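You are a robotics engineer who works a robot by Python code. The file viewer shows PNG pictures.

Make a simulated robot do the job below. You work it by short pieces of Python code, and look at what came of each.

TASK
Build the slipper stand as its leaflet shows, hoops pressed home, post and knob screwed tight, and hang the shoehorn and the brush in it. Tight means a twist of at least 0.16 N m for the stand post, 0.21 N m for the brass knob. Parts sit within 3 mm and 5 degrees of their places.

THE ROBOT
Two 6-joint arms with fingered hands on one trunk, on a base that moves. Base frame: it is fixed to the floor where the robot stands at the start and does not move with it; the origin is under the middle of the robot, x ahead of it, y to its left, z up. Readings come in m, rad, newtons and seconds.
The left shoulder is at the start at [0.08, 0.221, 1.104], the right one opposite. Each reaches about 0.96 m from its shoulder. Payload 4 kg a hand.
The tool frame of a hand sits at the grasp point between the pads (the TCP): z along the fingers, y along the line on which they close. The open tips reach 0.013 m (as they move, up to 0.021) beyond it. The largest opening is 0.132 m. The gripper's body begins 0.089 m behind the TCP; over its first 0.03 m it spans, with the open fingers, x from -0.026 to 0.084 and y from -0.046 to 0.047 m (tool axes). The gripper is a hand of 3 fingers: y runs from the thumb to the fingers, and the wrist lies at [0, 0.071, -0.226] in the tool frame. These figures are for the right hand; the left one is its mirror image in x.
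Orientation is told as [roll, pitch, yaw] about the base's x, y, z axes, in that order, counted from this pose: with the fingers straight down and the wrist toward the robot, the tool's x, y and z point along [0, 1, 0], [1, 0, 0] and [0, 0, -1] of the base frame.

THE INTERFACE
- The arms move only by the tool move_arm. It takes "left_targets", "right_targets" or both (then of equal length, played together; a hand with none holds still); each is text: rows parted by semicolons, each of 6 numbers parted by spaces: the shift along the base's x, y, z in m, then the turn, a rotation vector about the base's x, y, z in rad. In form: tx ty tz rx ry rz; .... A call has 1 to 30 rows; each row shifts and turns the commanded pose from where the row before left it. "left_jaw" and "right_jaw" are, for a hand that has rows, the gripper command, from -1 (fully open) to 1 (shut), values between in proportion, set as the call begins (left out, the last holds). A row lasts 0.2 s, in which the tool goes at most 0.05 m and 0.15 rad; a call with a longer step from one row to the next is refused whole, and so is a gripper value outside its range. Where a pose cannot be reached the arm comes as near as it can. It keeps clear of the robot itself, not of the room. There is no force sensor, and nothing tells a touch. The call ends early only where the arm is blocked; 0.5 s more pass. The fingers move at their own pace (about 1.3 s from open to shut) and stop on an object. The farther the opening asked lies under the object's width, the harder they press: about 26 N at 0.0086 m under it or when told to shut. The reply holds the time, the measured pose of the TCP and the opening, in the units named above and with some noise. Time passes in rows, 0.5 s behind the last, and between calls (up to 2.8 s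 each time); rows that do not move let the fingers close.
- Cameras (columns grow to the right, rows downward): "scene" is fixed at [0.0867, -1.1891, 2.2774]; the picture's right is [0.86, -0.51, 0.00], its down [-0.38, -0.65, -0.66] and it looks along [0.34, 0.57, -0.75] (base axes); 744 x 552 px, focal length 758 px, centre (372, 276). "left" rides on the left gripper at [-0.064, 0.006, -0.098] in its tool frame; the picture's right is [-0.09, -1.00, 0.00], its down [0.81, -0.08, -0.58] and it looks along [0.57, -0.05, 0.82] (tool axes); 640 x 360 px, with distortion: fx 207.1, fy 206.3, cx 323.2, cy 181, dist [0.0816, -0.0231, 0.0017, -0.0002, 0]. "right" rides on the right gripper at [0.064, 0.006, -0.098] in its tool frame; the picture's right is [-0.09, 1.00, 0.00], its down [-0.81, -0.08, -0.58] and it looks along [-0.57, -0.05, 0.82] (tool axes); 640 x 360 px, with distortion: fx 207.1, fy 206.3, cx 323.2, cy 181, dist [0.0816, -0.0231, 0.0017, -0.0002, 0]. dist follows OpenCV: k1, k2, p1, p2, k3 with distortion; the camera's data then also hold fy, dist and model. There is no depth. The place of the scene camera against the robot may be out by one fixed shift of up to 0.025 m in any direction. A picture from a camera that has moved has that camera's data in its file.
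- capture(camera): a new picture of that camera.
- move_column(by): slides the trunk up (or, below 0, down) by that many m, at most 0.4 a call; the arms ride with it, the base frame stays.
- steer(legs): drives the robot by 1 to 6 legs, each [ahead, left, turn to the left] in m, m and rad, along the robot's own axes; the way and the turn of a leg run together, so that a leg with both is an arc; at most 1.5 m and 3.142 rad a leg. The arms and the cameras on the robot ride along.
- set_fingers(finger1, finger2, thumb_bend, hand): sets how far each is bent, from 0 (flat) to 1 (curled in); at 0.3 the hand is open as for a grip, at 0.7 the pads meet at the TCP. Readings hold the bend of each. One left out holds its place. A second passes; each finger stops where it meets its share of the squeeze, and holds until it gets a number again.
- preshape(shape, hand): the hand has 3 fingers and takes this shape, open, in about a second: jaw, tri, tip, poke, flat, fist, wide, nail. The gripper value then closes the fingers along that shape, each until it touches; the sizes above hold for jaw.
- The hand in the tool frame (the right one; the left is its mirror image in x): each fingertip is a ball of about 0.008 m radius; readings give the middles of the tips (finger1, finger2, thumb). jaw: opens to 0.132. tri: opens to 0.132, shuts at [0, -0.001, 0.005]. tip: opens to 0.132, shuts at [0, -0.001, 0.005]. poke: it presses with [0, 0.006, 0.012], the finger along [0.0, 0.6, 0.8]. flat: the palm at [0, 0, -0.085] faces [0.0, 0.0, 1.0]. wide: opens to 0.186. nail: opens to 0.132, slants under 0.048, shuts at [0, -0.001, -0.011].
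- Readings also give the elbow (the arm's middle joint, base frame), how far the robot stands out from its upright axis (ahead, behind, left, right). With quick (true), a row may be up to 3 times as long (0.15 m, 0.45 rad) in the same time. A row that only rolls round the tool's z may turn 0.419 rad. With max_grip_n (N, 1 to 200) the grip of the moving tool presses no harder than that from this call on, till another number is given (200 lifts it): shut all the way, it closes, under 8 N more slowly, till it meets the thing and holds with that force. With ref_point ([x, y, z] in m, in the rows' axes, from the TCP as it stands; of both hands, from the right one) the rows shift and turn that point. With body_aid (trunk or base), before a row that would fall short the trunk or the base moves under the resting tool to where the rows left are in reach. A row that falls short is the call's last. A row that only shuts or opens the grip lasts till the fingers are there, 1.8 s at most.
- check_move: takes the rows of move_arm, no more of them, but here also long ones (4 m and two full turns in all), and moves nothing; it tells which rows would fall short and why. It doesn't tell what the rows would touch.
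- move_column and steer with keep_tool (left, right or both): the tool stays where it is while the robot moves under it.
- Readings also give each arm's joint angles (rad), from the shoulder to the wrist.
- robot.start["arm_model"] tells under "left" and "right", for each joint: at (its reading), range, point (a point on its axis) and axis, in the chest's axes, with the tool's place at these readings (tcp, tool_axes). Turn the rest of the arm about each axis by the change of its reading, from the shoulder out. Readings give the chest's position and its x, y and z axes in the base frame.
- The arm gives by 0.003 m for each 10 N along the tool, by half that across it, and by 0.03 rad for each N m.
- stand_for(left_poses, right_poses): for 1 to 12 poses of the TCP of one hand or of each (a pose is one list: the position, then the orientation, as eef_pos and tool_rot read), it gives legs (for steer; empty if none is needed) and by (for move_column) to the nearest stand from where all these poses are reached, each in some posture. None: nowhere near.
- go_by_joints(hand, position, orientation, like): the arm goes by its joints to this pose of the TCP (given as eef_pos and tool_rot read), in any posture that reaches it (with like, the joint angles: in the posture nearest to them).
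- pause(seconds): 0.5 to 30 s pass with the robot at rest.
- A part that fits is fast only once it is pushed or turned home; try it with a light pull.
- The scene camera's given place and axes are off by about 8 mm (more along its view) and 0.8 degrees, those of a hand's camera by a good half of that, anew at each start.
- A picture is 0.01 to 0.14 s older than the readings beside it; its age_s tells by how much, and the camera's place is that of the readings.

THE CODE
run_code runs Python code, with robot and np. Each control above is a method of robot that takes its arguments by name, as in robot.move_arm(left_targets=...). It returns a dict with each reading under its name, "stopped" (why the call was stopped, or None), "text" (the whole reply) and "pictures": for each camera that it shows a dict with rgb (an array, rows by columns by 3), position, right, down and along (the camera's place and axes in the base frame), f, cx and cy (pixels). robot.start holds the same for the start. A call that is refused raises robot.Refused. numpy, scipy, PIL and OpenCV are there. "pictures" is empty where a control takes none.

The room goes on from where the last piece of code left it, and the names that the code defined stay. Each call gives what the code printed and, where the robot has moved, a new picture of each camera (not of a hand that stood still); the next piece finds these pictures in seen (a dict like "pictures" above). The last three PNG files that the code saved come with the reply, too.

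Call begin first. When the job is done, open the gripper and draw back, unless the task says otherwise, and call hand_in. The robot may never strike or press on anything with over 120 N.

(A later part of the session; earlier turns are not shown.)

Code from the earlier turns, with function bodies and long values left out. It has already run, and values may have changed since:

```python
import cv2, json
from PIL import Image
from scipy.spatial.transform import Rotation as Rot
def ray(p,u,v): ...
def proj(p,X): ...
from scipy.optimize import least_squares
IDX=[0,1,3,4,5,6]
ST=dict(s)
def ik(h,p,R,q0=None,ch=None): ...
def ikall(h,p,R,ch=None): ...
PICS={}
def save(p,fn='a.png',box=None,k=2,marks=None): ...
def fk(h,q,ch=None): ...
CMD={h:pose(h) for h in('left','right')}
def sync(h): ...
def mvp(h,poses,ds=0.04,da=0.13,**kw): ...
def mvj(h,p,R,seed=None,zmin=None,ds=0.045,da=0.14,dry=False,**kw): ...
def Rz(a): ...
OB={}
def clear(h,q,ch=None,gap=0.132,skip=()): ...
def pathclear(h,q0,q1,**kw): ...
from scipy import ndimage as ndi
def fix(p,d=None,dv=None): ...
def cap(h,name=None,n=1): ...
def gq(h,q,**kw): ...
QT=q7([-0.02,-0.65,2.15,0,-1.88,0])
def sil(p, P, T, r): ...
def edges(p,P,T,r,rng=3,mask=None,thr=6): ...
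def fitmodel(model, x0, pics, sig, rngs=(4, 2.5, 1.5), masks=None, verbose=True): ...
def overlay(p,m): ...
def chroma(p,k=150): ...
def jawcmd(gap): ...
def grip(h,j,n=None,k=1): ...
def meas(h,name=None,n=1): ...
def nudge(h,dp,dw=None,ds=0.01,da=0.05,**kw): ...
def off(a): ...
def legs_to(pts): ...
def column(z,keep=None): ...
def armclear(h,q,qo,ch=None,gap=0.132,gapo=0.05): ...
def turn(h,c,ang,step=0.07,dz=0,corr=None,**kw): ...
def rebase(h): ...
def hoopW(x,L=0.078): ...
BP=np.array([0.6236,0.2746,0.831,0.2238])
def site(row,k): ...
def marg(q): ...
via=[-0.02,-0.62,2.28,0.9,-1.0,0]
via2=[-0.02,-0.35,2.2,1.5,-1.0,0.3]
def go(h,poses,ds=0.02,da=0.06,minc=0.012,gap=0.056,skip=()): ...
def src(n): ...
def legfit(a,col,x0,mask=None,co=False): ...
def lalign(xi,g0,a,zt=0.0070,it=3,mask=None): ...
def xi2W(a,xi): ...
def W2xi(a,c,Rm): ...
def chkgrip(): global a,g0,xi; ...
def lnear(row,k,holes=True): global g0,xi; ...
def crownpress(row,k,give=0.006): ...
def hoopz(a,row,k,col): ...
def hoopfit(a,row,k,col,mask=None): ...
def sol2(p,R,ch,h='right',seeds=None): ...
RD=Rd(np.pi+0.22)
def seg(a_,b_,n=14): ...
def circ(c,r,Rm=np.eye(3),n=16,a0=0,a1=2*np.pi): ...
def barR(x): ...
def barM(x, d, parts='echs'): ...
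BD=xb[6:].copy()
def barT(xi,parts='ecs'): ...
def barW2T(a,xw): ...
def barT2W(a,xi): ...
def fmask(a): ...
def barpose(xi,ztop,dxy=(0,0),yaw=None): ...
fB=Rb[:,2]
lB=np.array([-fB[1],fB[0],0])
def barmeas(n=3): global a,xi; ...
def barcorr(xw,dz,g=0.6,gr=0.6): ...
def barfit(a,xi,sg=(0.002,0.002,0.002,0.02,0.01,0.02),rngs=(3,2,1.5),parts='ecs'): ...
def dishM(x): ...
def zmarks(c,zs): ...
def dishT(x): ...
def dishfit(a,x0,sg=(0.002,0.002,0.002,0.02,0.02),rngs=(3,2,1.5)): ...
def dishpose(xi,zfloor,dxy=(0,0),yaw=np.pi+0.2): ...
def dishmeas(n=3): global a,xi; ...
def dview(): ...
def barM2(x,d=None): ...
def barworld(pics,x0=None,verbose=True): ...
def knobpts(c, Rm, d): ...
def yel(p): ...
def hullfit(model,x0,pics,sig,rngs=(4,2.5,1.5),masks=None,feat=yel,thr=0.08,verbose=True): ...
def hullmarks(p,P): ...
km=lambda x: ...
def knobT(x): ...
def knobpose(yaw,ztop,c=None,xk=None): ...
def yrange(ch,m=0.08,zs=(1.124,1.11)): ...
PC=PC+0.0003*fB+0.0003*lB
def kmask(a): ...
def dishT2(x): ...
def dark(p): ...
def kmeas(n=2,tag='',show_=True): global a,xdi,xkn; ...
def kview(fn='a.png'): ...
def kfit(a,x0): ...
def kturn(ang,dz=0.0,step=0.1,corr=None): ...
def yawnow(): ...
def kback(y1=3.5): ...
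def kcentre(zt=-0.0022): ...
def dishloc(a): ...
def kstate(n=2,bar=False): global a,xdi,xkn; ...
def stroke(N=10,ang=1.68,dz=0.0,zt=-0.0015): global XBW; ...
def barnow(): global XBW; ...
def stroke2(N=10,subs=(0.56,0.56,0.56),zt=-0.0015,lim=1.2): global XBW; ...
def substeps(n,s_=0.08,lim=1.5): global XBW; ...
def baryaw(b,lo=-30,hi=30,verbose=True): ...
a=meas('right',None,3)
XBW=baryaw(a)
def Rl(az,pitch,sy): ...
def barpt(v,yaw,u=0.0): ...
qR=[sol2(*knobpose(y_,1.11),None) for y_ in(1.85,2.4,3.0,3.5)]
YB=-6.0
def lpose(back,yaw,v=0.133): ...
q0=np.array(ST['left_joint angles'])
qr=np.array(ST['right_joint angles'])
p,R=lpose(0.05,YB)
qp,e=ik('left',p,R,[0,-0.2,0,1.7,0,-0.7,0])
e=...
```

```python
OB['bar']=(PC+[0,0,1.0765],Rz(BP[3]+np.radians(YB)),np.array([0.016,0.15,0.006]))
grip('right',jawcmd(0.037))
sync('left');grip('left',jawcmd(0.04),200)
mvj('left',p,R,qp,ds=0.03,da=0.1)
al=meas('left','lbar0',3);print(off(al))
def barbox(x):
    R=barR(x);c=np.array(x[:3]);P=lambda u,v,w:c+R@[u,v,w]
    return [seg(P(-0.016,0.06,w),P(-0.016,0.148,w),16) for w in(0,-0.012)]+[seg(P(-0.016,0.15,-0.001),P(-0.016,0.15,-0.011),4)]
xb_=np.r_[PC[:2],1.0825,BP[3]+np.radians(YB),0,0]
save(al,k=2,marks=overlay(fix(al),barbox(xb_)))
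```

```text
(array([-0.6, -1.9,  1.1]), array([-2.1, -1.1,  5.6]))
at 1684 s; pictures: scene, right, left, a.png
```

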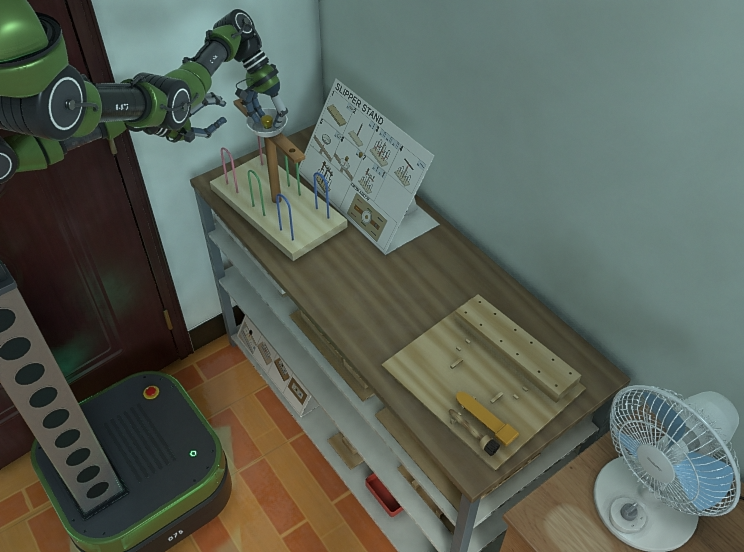

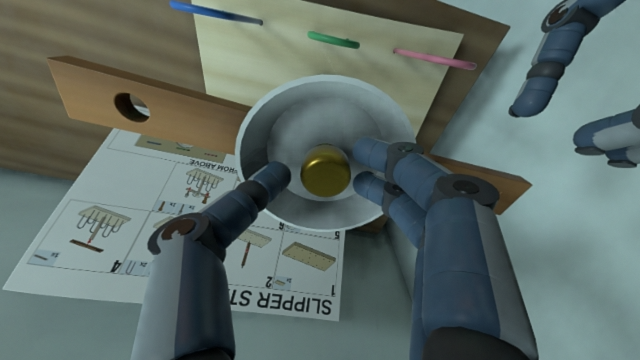

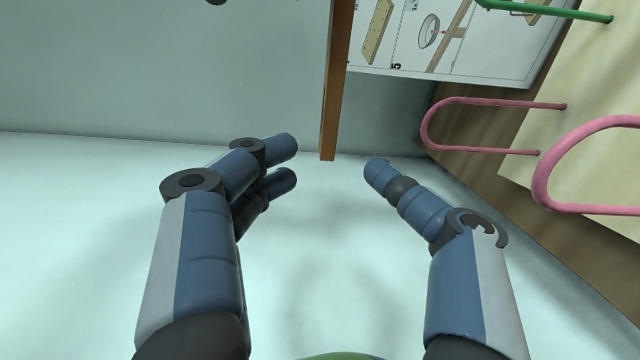

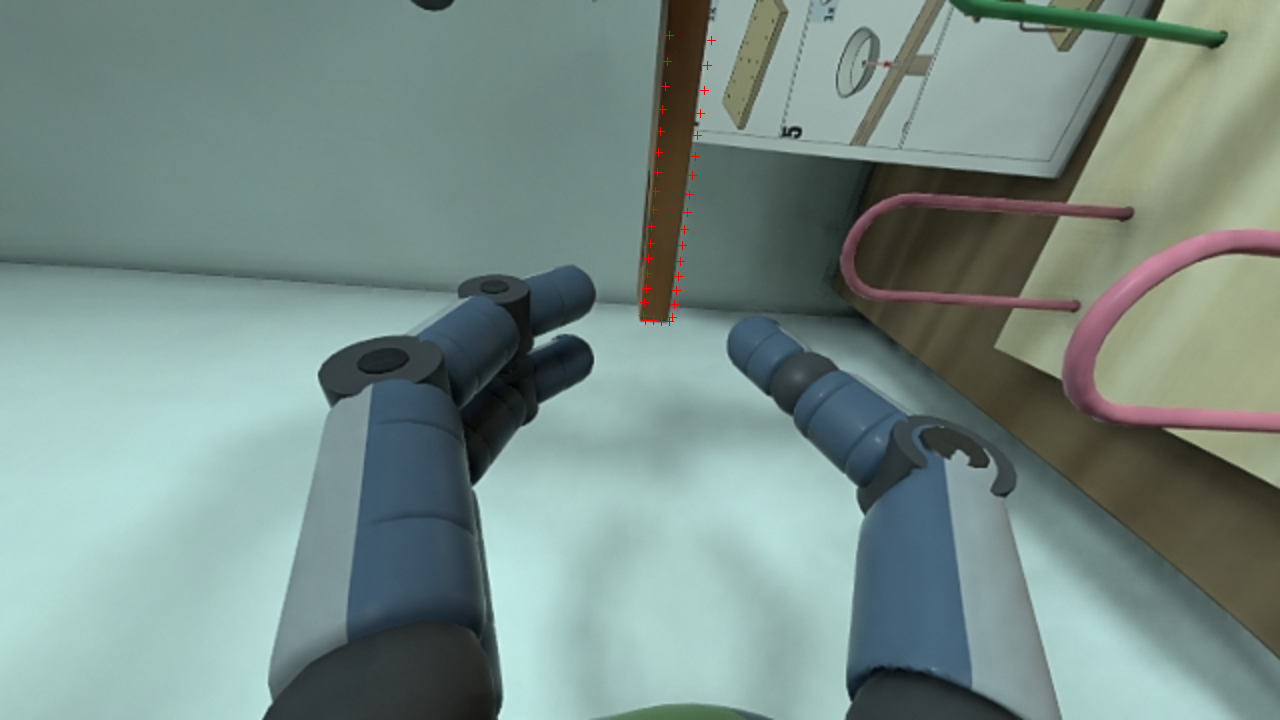

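```python
rebase('left');p,R=lpose(0,YB);p=p+[0,0,0.001]
mvp('left',[(p,R)],0.012);al=meas('left','lbar1',3);print((al['mp']-p)*1000)
ar=meas('right',None,2)
tipsL=[al['mp']+al['mR']@np.array(t) for t in ST['left_fingertips']]
print([np.round(Rz(BP[3]+np.radians(YB)).T@(t-barpt(0,0))*1000,1) for t in tipsL])
save(al,'a.png',k=3,box=(200,0,460,240),marks=overlay(fix(al),barbox(xb_)));save(ar,'b.png',k=4,box=(400,60,640,260),marks=proj(fix(ar),np.array(tipsL)))
```

```text
[ 0.5095  1.2181 -0.6679]
[array([ -6.5, 122.3,  28.4]), array([ -4.2, 146. ,  27.6]), array([ -9.7, 133.9, -28.7])]
at 1687 s; pictures: scene, left, a.png, b.png
```

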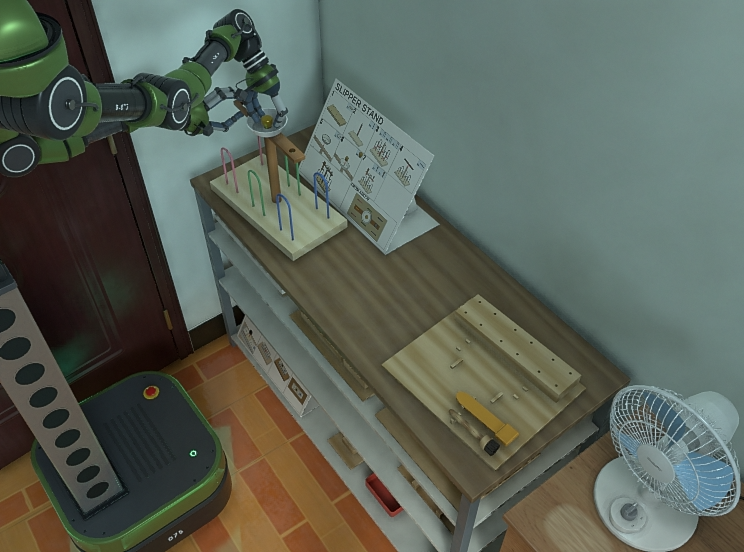

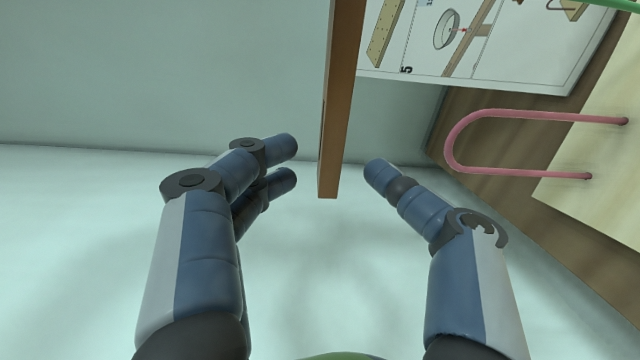

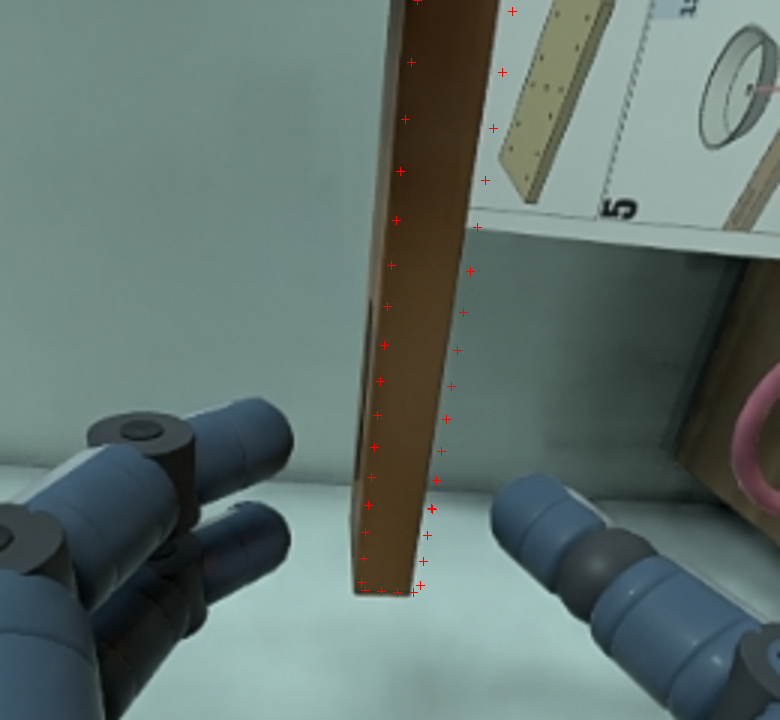

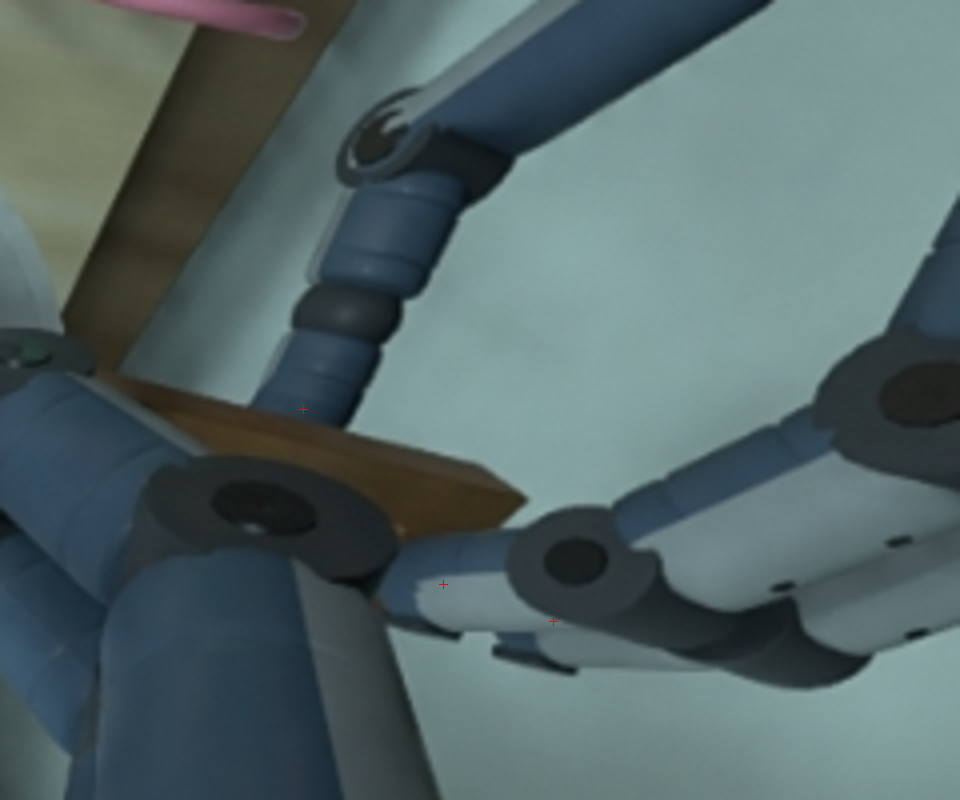

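```python
Rbar=Rz(BP[3]+np.radians(YB));nudge('left',Rbar@np.array([-0.003,-0.003,0.0016]),ds=0.002)
grip('left',1,7);al=meas('left',None,2);print(ST['left_finger_gap'],ST['left_fingertips'],off(al))
kturn(1.85-yawnow(),0,0.1)
def baryaw2(b,c=None,verbose=True):
    # uses the right end (round hole) and both long edges, scanning for the best start
    pf=fix(b);fm=fmask(b);xd_,nz=dishloc(b);cen=b['tp']+b['tR']@xd_[:3]+[0,0,-0.0032];res=[]
    def mod(x):
        R=barR(x);P=lambda u,v,w=0:np.array(x[:3])+R@[u,v,w]
        return [seg(P(0.016,-0.148),P(0.016,-0.07),14),circ(P(0,BD[3]),BD[2],R,20),seg(P(-0.013,-0.15),P(0.013,-0.15),6),seg(P(-0.016,-0.148),P(-0.016,-0.07),10)]
    img=ndi.gaussian_filter(np.asarray(b['rgb'],float),(0.7,0.7,0));gm=np.sqrt(sum(ndi.sobel(img[...,i],ax)**2 for i in range(3) for ax in(0,1)))
    for y_ in (np.arange(-15,15,0.2) if c is None else np.arange(c-4,c+4,0.2)):
        P=np.vstack([m[0] for m in mod(np.r_[cen,BP[3]+np.radians(y_),0,0])]);uv=proj(pf,P);res.append((np.minimum(ndi.map_coordinates(gm,uv[:,::-1].T,order=1),150).sum(),y_))
    y_=max(res)[1];x=fitmodel(mod,np.r_[cen,BP[3]+np.radians(y_),0,0],[pf],[0.0003,0.0005,0.001,0.02,0.003,0.005],rngs=(2,1.5),masks=[fm],verbose=False)
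    # direction of the board from its front hoops' holes is taken as BP; camera yaw noise about 0.15 deg
    if verbose:print('bar yaw %.2f'%np.degrees(x[3]-BP[3]))
    return np.degrees(x[3]-BP[3]),mod(x)
a=meas('right',None,3);yb,m=baryaw2(a)
turn('left',PC,np.radians(0.6-yb),0.02)
a=meas('right',None,3);yb,m=baryaw2(a);save(a,k=2,marks=overlay(fix(a),m));print(ST['left_finger_gap'])
```

```text
0.0068 [[-0.0115, 0.0111, 0.0066], [0.0117, 0.0109, 0.0053], [-0.0002, -0.0132, 0.0038]] (array([-0.7,  0.2, -0.8]), array([ 1.1, -5.2, -3.4]))
bar yaw -5.19
bar yaw -0.28
0.0069
at 1694 s; pictures: scene, right, left, a.png
```

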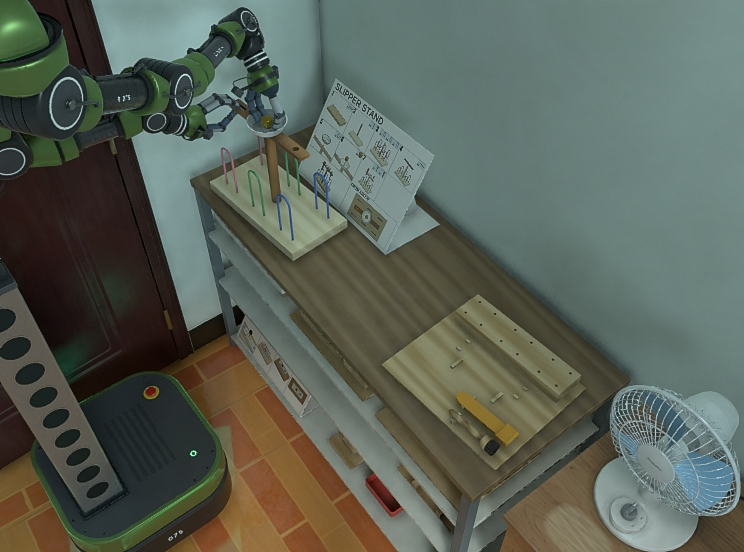

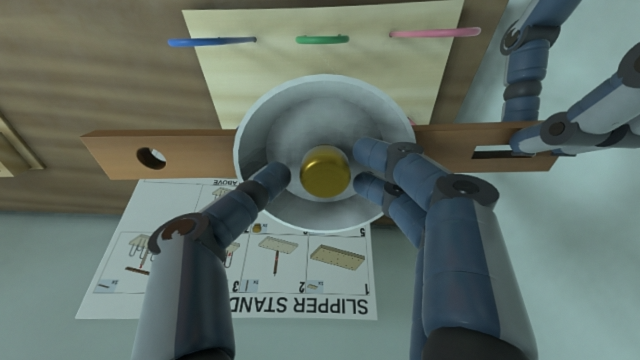

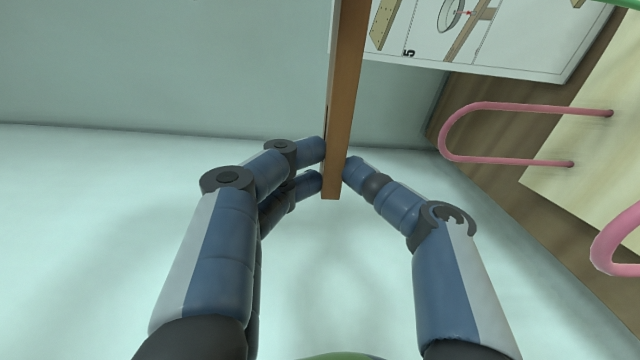

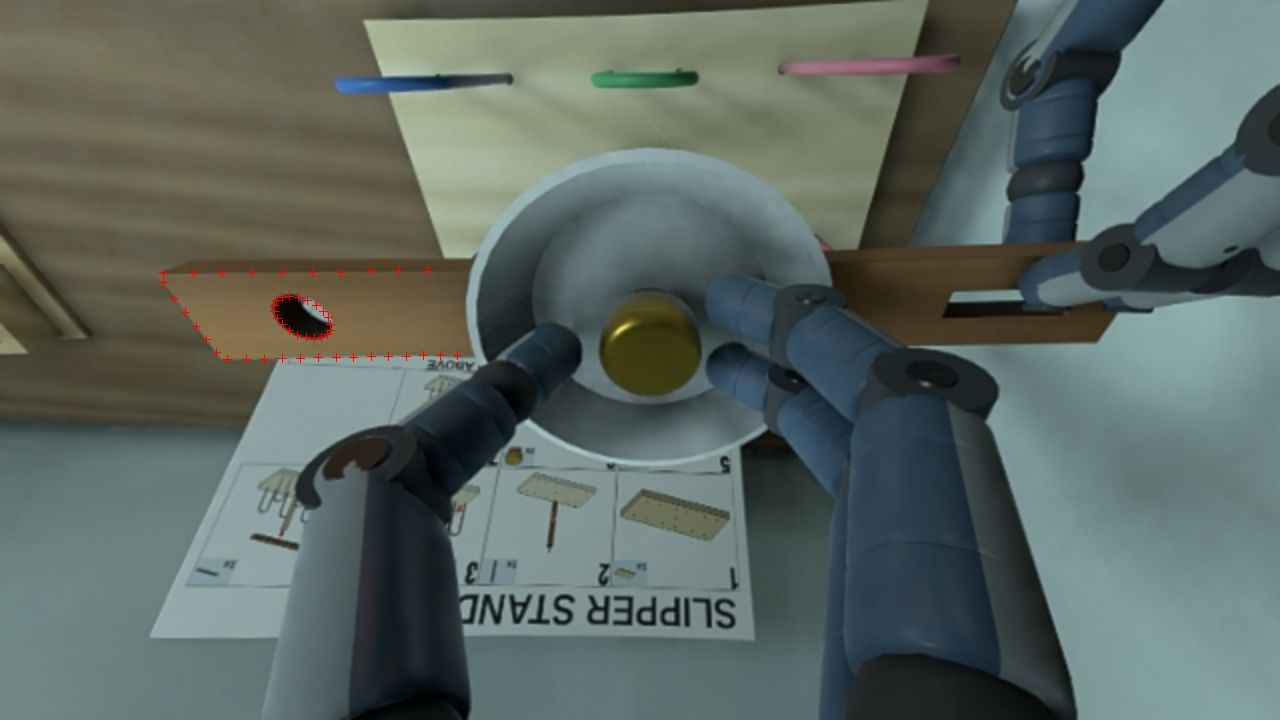

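```python
def springback(A_,B_):
    g1,g2=[cv2.cvtColor(np.asarray(q['rgb'],np.uint8),cv2.COLOR_RGB2GRAY) for q in(A_,B_)];pf=fix(A_)
    m=np.zeros(g1.shape,np.uint8)
    lc,lR,lh=OB['leaf'];lq=np.array([lc+lR@[0,sy*0.2,sz*0.14] for sy,sz in((1,1),(1,-1),(-1,-1),(-1,1))])
    bq=np.array([np.r_[BP[:2],0.831]+Rz(BP[3])@[u,v,0] for u,v in((-0.1,0.2),(-0.1,-0.2),(0,-0.2),(0,0.2))])
    dense=lambda Q:np.vstack([np.linspace(Q[i],Q[(i+1)%4],12) for i in range(4)])
    cv2.fillPoly(m,[proj(pf,dense(lq)).round().astype(np.int32)],1)
    bad=ndi.binary_dilation(fmask(A_)|fmask(B_),iterations=14);bad[100:200]=True;bad[60:245,220:430]=True;bad[:,390:]=True;m[bad]=0
    P=cv2.goodFeaturesToTrack(g1,120,0.02,4,mask=m)
    Q,s_,_=cv2.calcOpticalFlowPyrLK(g1,g2,P,None,winSize=(15,15),maxLevel=1);P=P[s_[:,0]==1,0];Q=Q[s_[:,0]==1,0]
    X=[]
    for u,v in P:
        o,r=ray(pf,u,v);X.append(o+r*((lc-o)@lR[:,0])/(r@lR[:,0]))
    X=np.array(X)
    # plus the front hoops as tubes, fitted in both pictures
    def cam(x):
        q=dict(pf);Qr=Rot.from_rotvec(x[3:]).as_matrix();q.update(position=A_['tp']+Qr@(pf['position']-A_['tp'])+x[:3],right=Qr@pf['right'],down=Qr@pf['down'],along=Qr@pf['along']);return q
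    bm=[seg(bq[0]+Rz(BP[3])@[0,0,0],bq[1],40)]
    mod=[]
    for k_ in(1,0,-1): mod+=hoopW(np.r_[site(-1,k_)[:2],0.9445,BP[3],0,0,0.0027],0.1)[2:]
    EA=[edges(pf,P_,T,r,2.5) for P_,T,r in mod];pb=dict(pf);pb['rgb']=B_['rgb'];EB=[edges(pb,P_,T,r,2.5) for P_,T,r in mod]
    def rs(x):
        q=cam(x);o=[((proj(q,X)-Q)/0.1).ravel()]
        for (P_,T,r),ea,eb in zip(mod,EA,EB):
            da={(sd,i):(u,n) for sd,i,u,n in ea};S_=sil(pf,P_,T,r);u0=[proj(pf,s) for s in S_];u1=[proj(q,s) for s in S_]
            o.append([((u1[sd][i]-u0[sd][i])-(u-da[(sd,i)][0]))@n/0.1 for sd,i,u,n in eb if (sd,i) in da])
        o.append(x/[0.002,0.002,0.002,0.01,0.01,0.03]);return np.concatenate(o)
    x=least_squares(rs,np.zeros(6),x_scale=[1e-3]*3+[3e-3]*3,loss='soft_l1').x;return (x*1000).round(1),len(X)
def tighten(N,y0=3.0,y1=1.85,n=3):
    kback(y0);h0,e=kcentre(-0.0025);grip('right',1,N);o=[]
    for i in range(n):
        kturn((y1-y0)/n,0,0.07);b=cap('right');o.append(round(ST['right_finger_gap'],4))
    A_=meas('right',None,4);yb,_=baryaw2(A_,0,False);grip('right',jawcmd(0.037));B_=meas('right',None,4);yb2,_=baryaw2(B_,0,False)
    print('N',N,'h %.1f'%(h0*1000),'gaps',o,'bar %.2f -> %.2f'%(yb,yb2),'spring',*springback(A_,B_),'readings',(Rot.from_matrix(B_['mR']@A_['mR'].T).as_rotvec()*1000).round(1),'left gap',ST['left_finger_gap']);return A_,B_
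turn('left',PC,np.radians(0.6),0.02);grip('left',1,12)
A_,B_=tighten(10)
```

```text
N 10 h 24.6 gaps [0.0234, 0.0234, 0.0239] bar 0.33 -> 0.25 spring [ 1.4  0.5  0.7  0.6  1.7 -2.7] 39 readings [ 0.  -1.4 -0.9] left gap 0.0063
at 1708 s; pictures: scene
```

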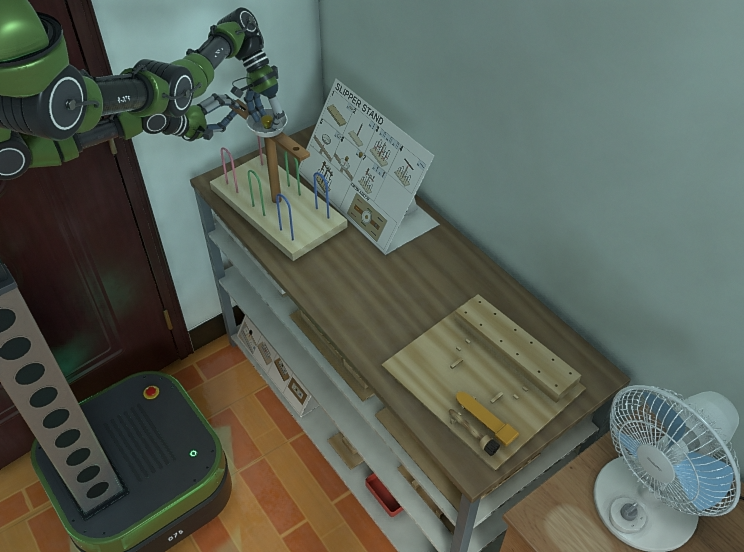

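```python
A_,B_=tighten(10)
A_,B_=tighten(17)
```

```text
N 10 h 24.7 gaps [0.0231, 0.0231, 0.0231] bar 0.08 -> 0.18 spring [ 0.2 -0.2  0.5 -0.4 -0.  -3. ] 35 readings [ 0.3 -0.7 -1.3] left gap 0.0064
N 17 h 24.7 gaps [0.0229, 0.023, 0.0215] bar 1.04 -> 0.75 spring [ 6.4 -1.2 14.4  1.1 46.   3.5] 35 readings [ 4.1 -5.9 -2.5] left gap 0.0066
at 1733 s; pictures: scene
```

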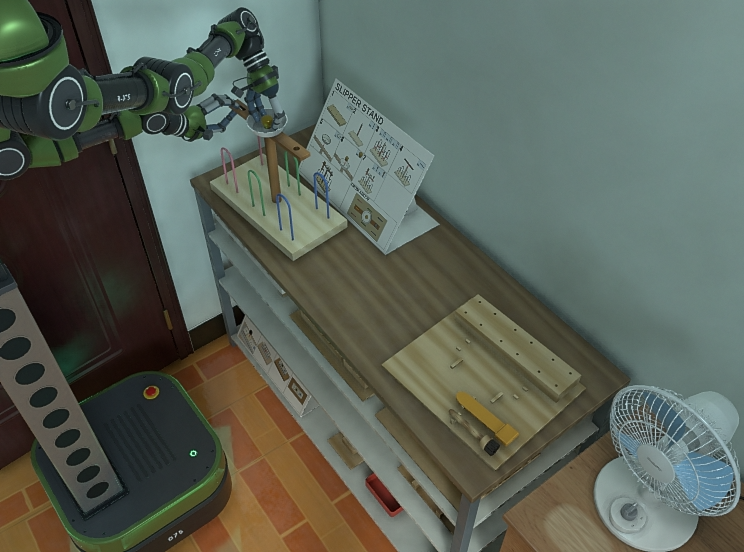

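```python
def boardmarks(p):
    m=[]
    for k_ in(1,0,-1): m+=hoopW(np.r_[site(-1,k_)[:2],0.9445,BP[3],0,0,0.0027],0.11)[2:]
    return overlay(fix(p),m)
ims=[]
for q in(A_,B_):
    save(q,'a.png',k=1.6,marks=boardmarks(q));ims.append(np.array(Image.open('a.png')))
save(np.vstack(ims),k=1)
print(A_['mp']-B_['mp'],off(A_),off(B_))
print(dishloc(A_)[0],dishloc(B_)[0])
for q in(A_,B_):
    x_=dishloc(q)[0];w=q['tp']+q['tR']@x_[:3]-PC;print(w@fB,w@lB,w[2])
```

```text
[-0.0028 -0.0018 -0.0013] (array([-2.7, -0.5, -0.9]), array([-5.3,  4.3,  8.5])) (array([0.2, 1.3, 0.4]), array([-1.2, -1.6,  6. ]))
[-0.0047  0.002   0.0206 -0.0058  0.0008] [ 0.0003  0.0019  0.0213 -0.005   0.0009]
0.001354796730217139 -0.0011331746242411388 1.0856735198970264
-0.00044053222507113094 0.000243548270644249 1.086587861298071
at 1733 s; pictures: a.png
```

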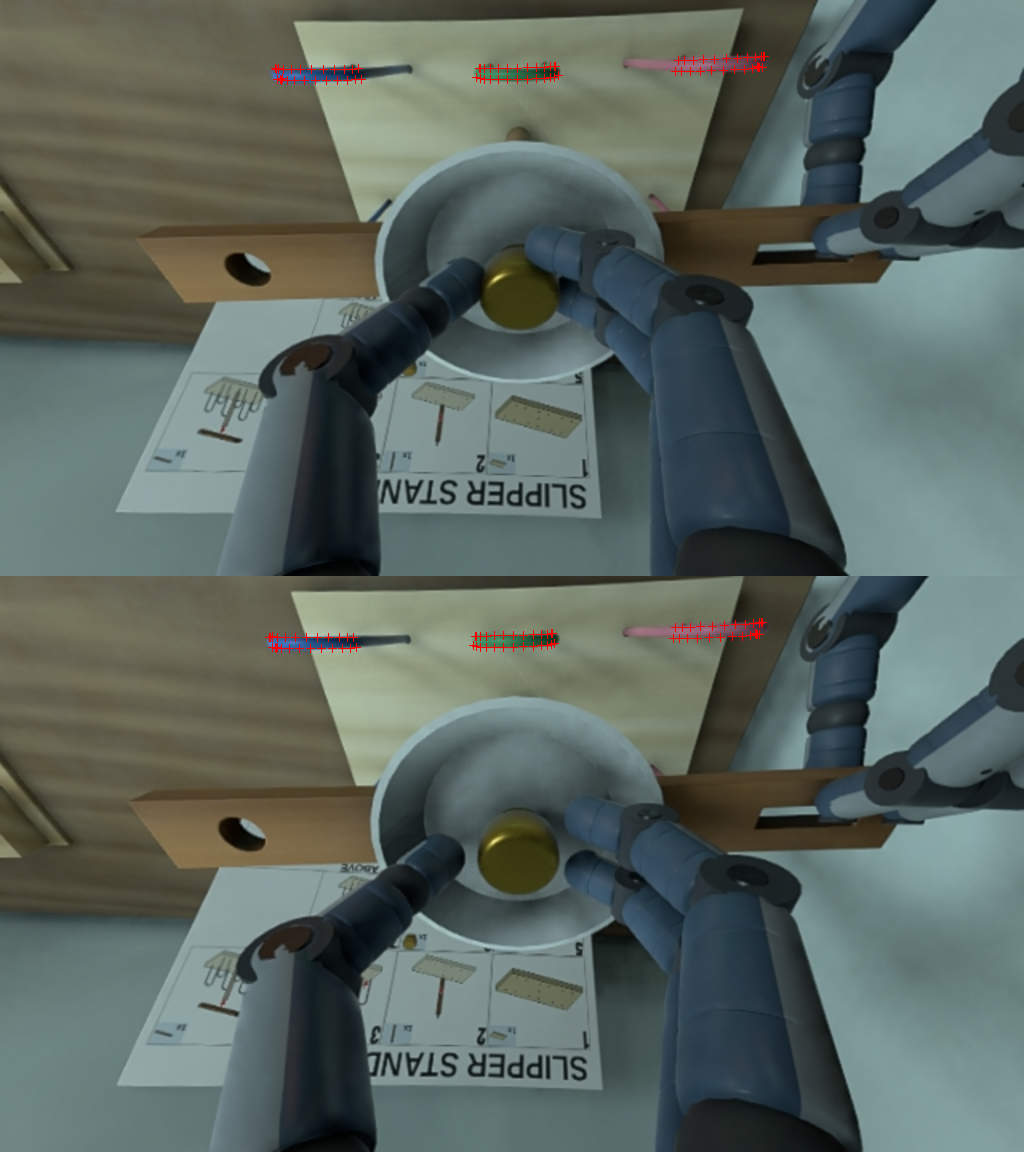

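```python
kturn(2.3-yawnow(),0,0.1);h0,e=kcentre(-0.0002);rebase('right');grip('right',1,8)
h,_=kstate(3);z0=xdi[2];o0=off(a)[0][2];print('start',z0,o0,ST['right_finger_gap'])
for i in range(5):
    nudge('right',[0,0,-0.0013],ds=0.001);h,_=kstate(2);print('cmd',round(1.3*(i+1),1),'hand moved',round((z0-xdi[2])*1000,2),'x,y',(xdi[:2]*1000).round(1),'off',round(off(a)[0][2]-o0,1),'gap',ST['right_finger_gap'])
    if z0-xdi[2]>0.003:break
z1=xdi[2];grip('right',jawcmd(0.033));h,_=kstate(3);print('spring back',round((z1-xdi[2])*1000,2),'total',round((z0-xdi[2])*1000,2))
nudge('right',[0,0,z0-xdi[2]-0.002],ds=0.002)
```

```text
start 0.024077304790645543 -0.2 0.023
cmd 1.3 hand moved -0.02 x,y [0.8 2.2] off 1.3 gap 0.023
cmd 2.6 hand moved 0.6 x,y [0.8 2. ] off 1.5 gap 0.0236
cmd 3.9 hand moved 1.01 x,y [0.9 1.9] off 2.4 gap 0.0239
cmd 5.2 hand moved 1.33 x,y [0.9 1.8] off 3.2 gap 0.0241
cmd 6.5 hand moved 1.72 x,y [1.  1.8] off 4.1 gap 0.0245
spring back 5.0 total 6.72
at 1749 s; pictures: scene, right
```

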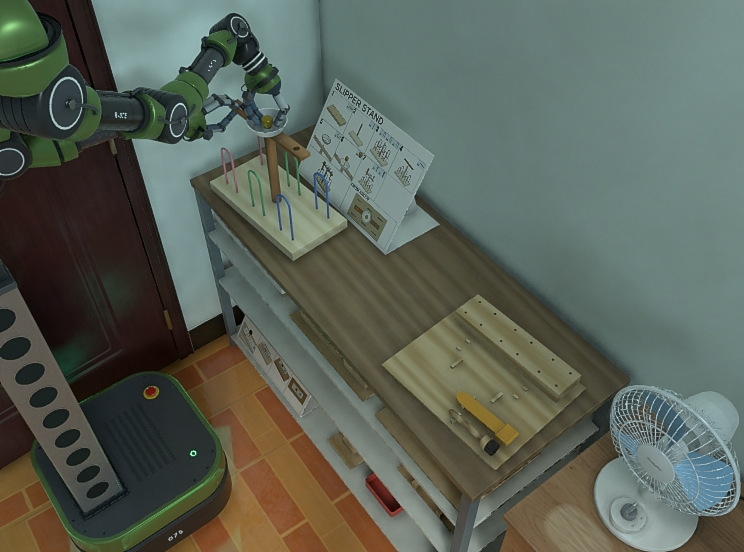

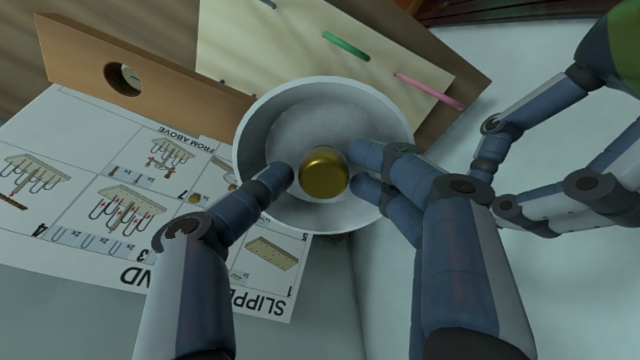

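```python
for i in range(2):
    kback(2.12);h0,e=kcentre(-0.0025);grip('right',1,20);kturn(-0.27,0,0.09)
    A_=cap('right',None,1);xa=dishloc(A_)[0];grip('right',jawcmd(0.037));h1,_=kstate(3);yb,_=baryaw2(a,0,False)
    print('h %.1f %.1f'%(h0*1000,h1*1000),'dish in tool gripped',(xa[:3]*1000).round(1),'free',(xdi[:3]*1000).round(1),'bar %.2f'%yb,'spring',*springback(A_,a))
```

```text
h 24.6 24.8 dish in tool gripped [-0.3  2.2 21.7] free [ 1.   1.6 22.2] bar 0.58 spring [ -2.7  -4.6  -2.1  12.9 -18.1   4.2] 38
h 24.4 25.0 dish in tool gripped [-0.1  2.3 21.8] free [ 1.2  2.  22.5] bar 0.53 spring [ 1.4  0.4  1.3  0.9  1.5 -8.5] 38
at 1762 s; pictures: scene, right
```

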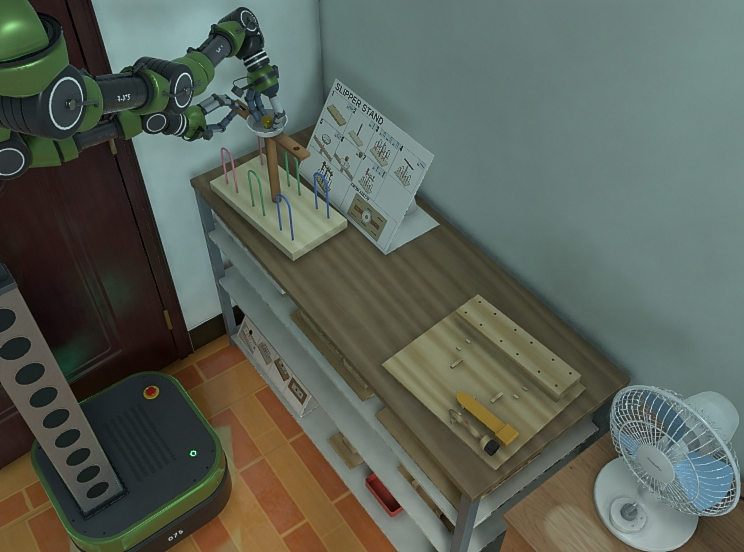

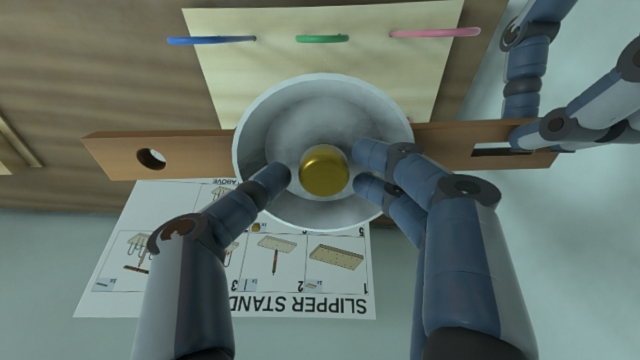

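```python
grip('left',jawcmd(0.02));grip('left',jawcmd(0.04),200);rebase('left')
p,R=CMD['left'];mvp('left',[(p-0.055*R[:,2],R)],0.015)
OB['bar']=(PC+[0,0,1.0765],Rz(BP[3]),np.array([0.016,0.15,0.006]))
gq('left',QT,minc=0.015,gap=0.04,ds=0.035,da=0.12)
rebase('right');nudge('right',[0,0,0.045],ds=0.012)
a=meas('right','top1',4);yb,m=baryaw2(a,0)
m2=[]
for k_ in(1,0,-1): m2+=hoopW(np.r_[site(-1,k_)[:2],0.9445,BP[3],0,0,0.0027],0.11)[2:]
def hm(x):
    o=[]
    for k_ in(1,0,-1): o+=hoopW(np.r_[(np.r_[x[:2],0]+Rz(x[2])@[-0.062,k_*0.125,0])[:2],0.9445,x[2],0,0,0.0027],0.11)[2:]
    return o
xh=fitmodel(hm,[BP[0],BP[1],BP[3]],[chroma(fix(a))],[0.003,0.003,0.02],rngs=(3,2,1.5));print('board from hoops',xh,'bar - board deg',yb-np.degrees(xh[2]-BP[3]))
save(a,k=2,marks=np.vstack([overlay(fix(a),m),overlay(fix(a),hm(xh))]))
```

```text
bar yaw 0.52
n 75 med 0.2846209348176643
board from hoops [0.6229 0.2769 0.228 ] bar - board deg 0.2817885751035555
at 1772 s; pictures: scene, right, left, a.png
```

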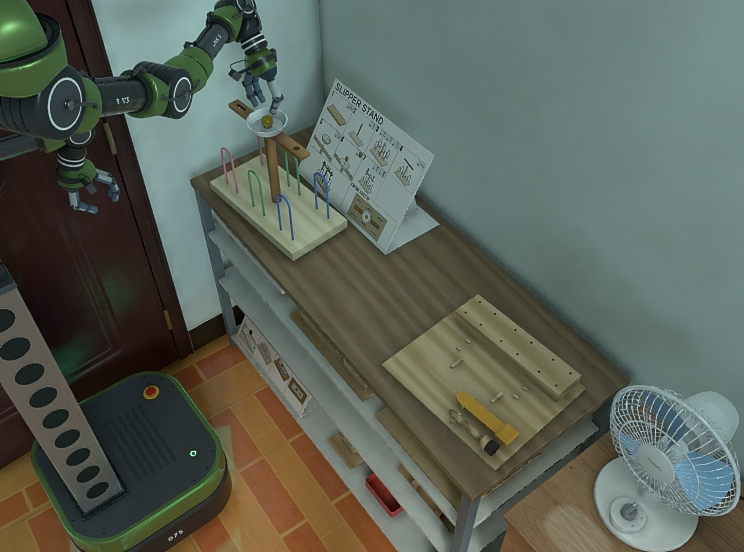

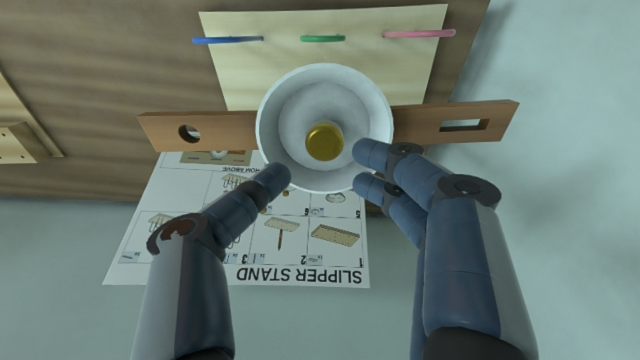

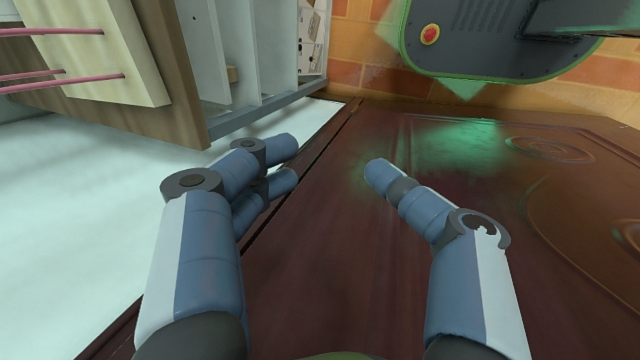

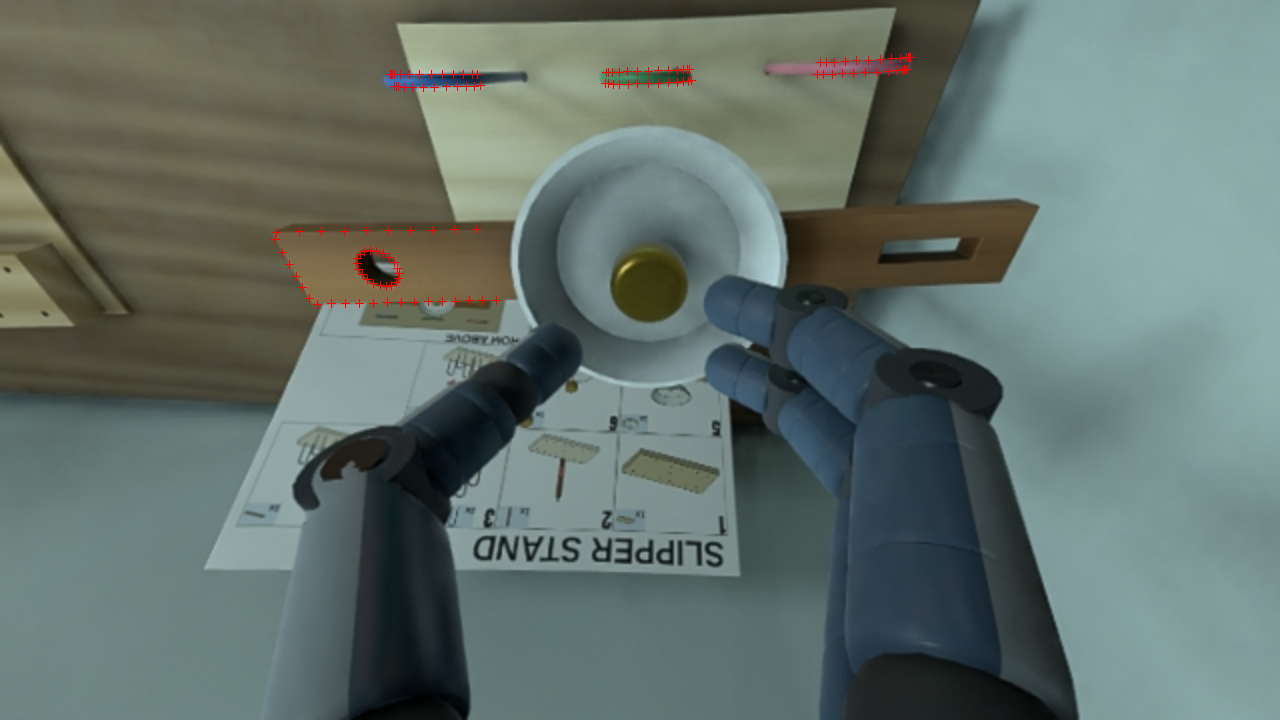

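```python
OB['knob']=(PC+[0,0,1.098],np.eye(3),np.array([0.015,0.015,0.013]))
for n_,fn in(('lf1','a.png'),('lf2','b.png'),('lf3','c.png')): save(PICS[n_],fn,k=2)
```

```text
at 1772 s; pictures: a.png, b.png, c.png
```

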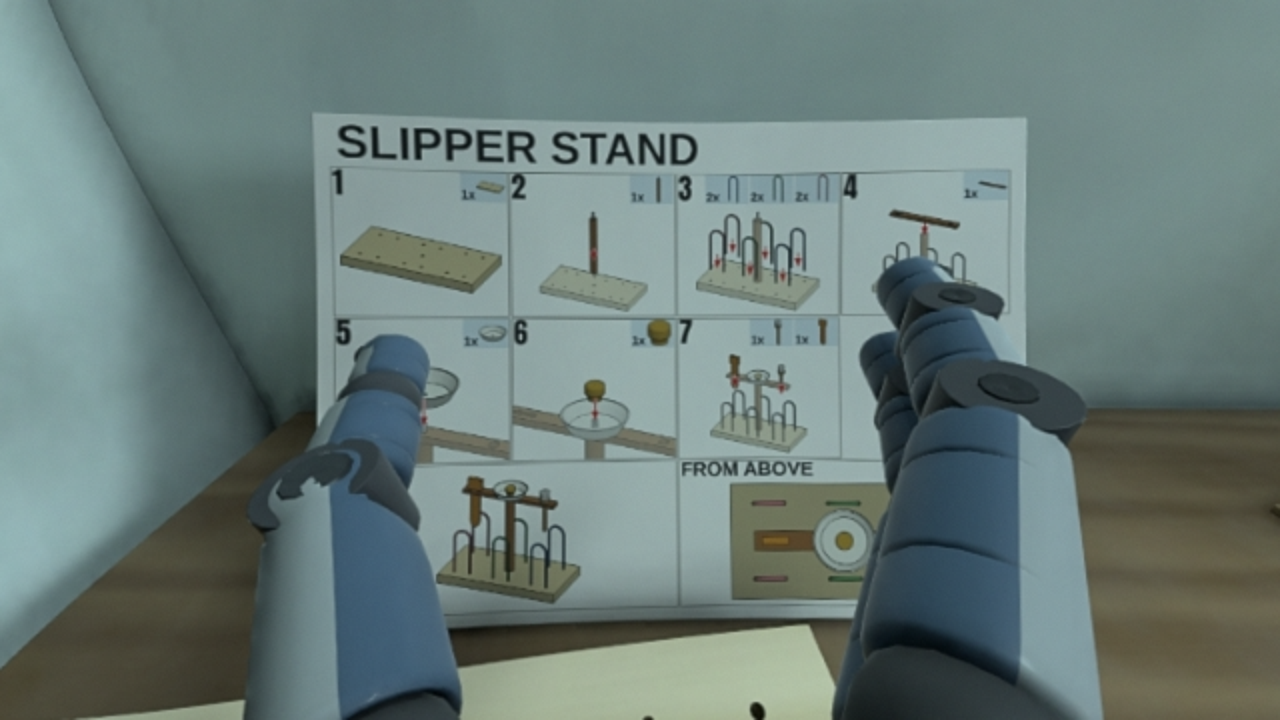

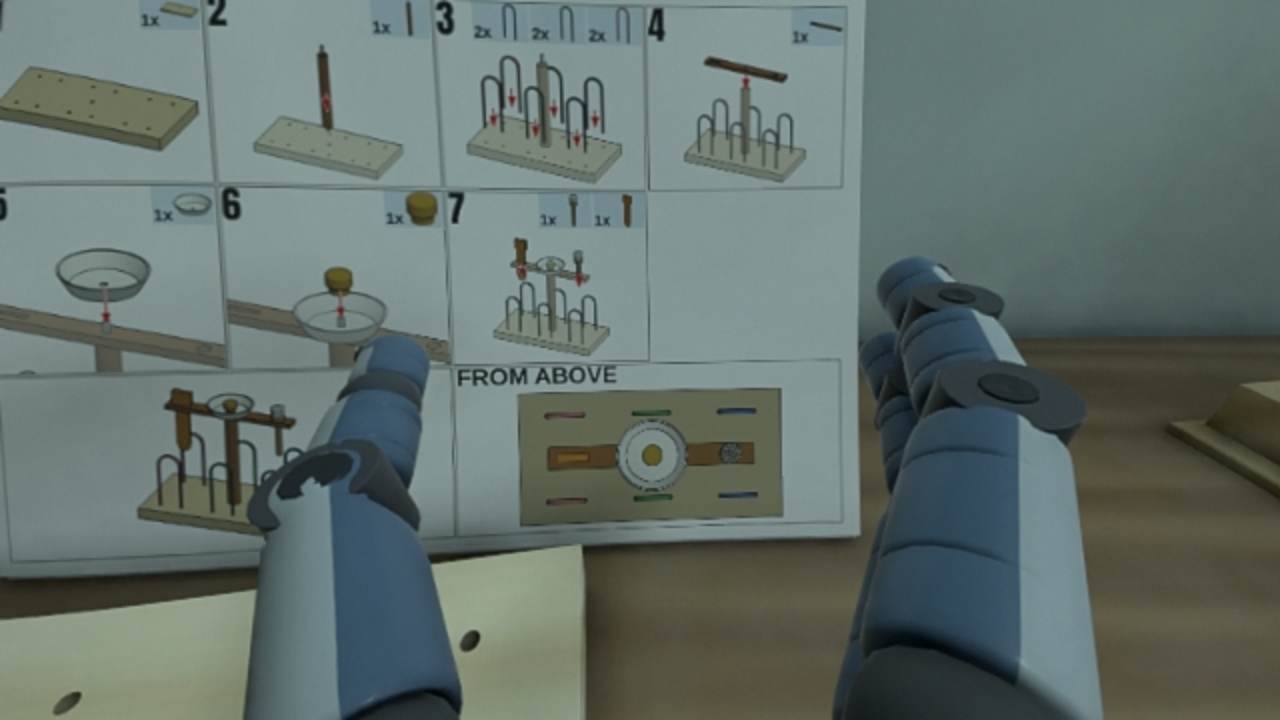

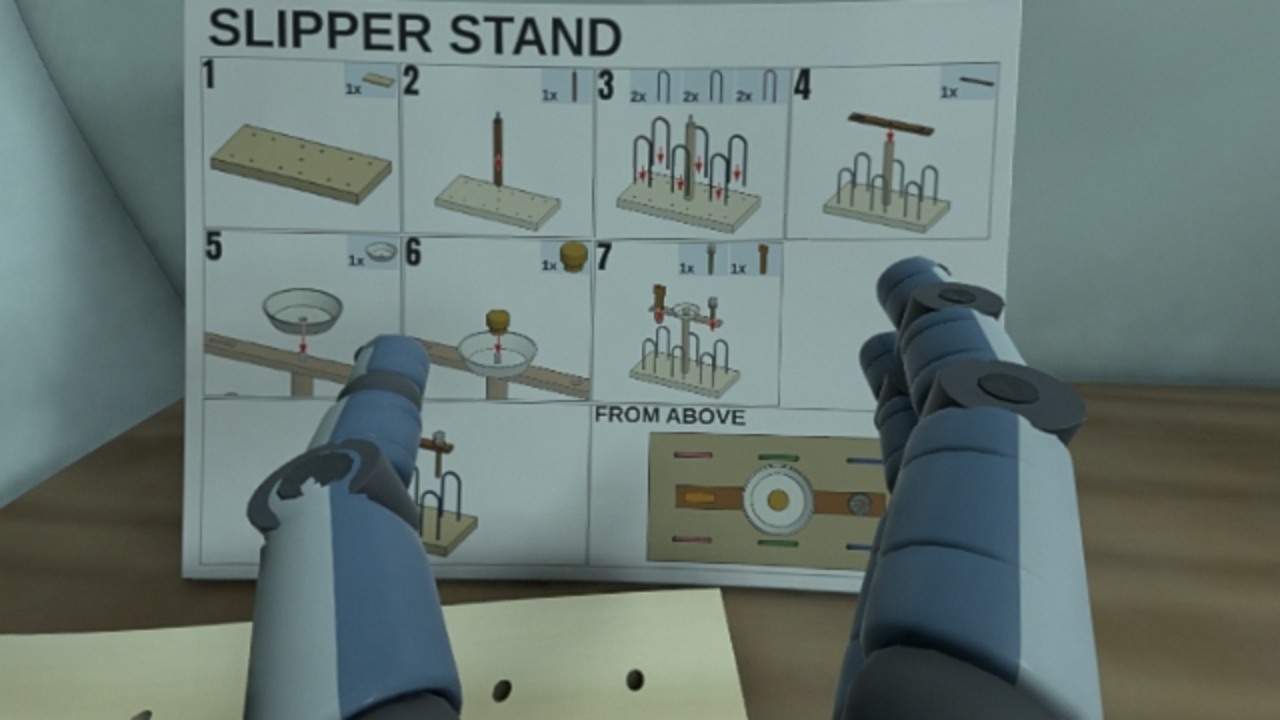

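```python
legs_to([(0.0,-0.2)]);bx,by,bt=ST['robot x, y, heading']
ST4=(0.11,-0.25);cz=ST['chest position'][2]
pH=np.array([0.725,-0.60,0.95]);dv=np.array([bx-ST4[0],by-ST4[1],cz-1.43])
q1=sol2(pH+dv,RD,None);q0=np.array(ST['right_joint angles']);c=pathclear('right',q0,q1,gap=0.06);print(q1,c)
if c[0]>0.04:
    mvj('right',pH+dv,RD,q1);grip('right',jawcmd(0.1),200);legs_to([ST4]);column(1.43);print(CMD['right'][0])
    H_=[]
    for p in (pH,pH+[0.0,-0.06,-0.045],pH+[0.01,0.03,-0.03]):
        go('right',[(p,RD)],0.03,gap=0.1);H_.append(meas('right',None,3))
    for q,fn in zip(H_,'abc'):save(q,fn+'.png',k=2)
```

```text
base [-0.0002, -0.2039, 0.153] [0.694, 0.29, 0.295, 0.319]
[ 0.4993  0.2552  0.      1.7166  0.3631 -1.3711  2.608 ] (0.126, 'h1', 'bar')
base [0.1118, -0.2482, 0.151] [0.634, 0.29, 0.293, 0.524]
[ 0.7248 -0.5978  0.9468]
at 1795 s; pictures: scene, right, left, a.png, b.png, c.png
```

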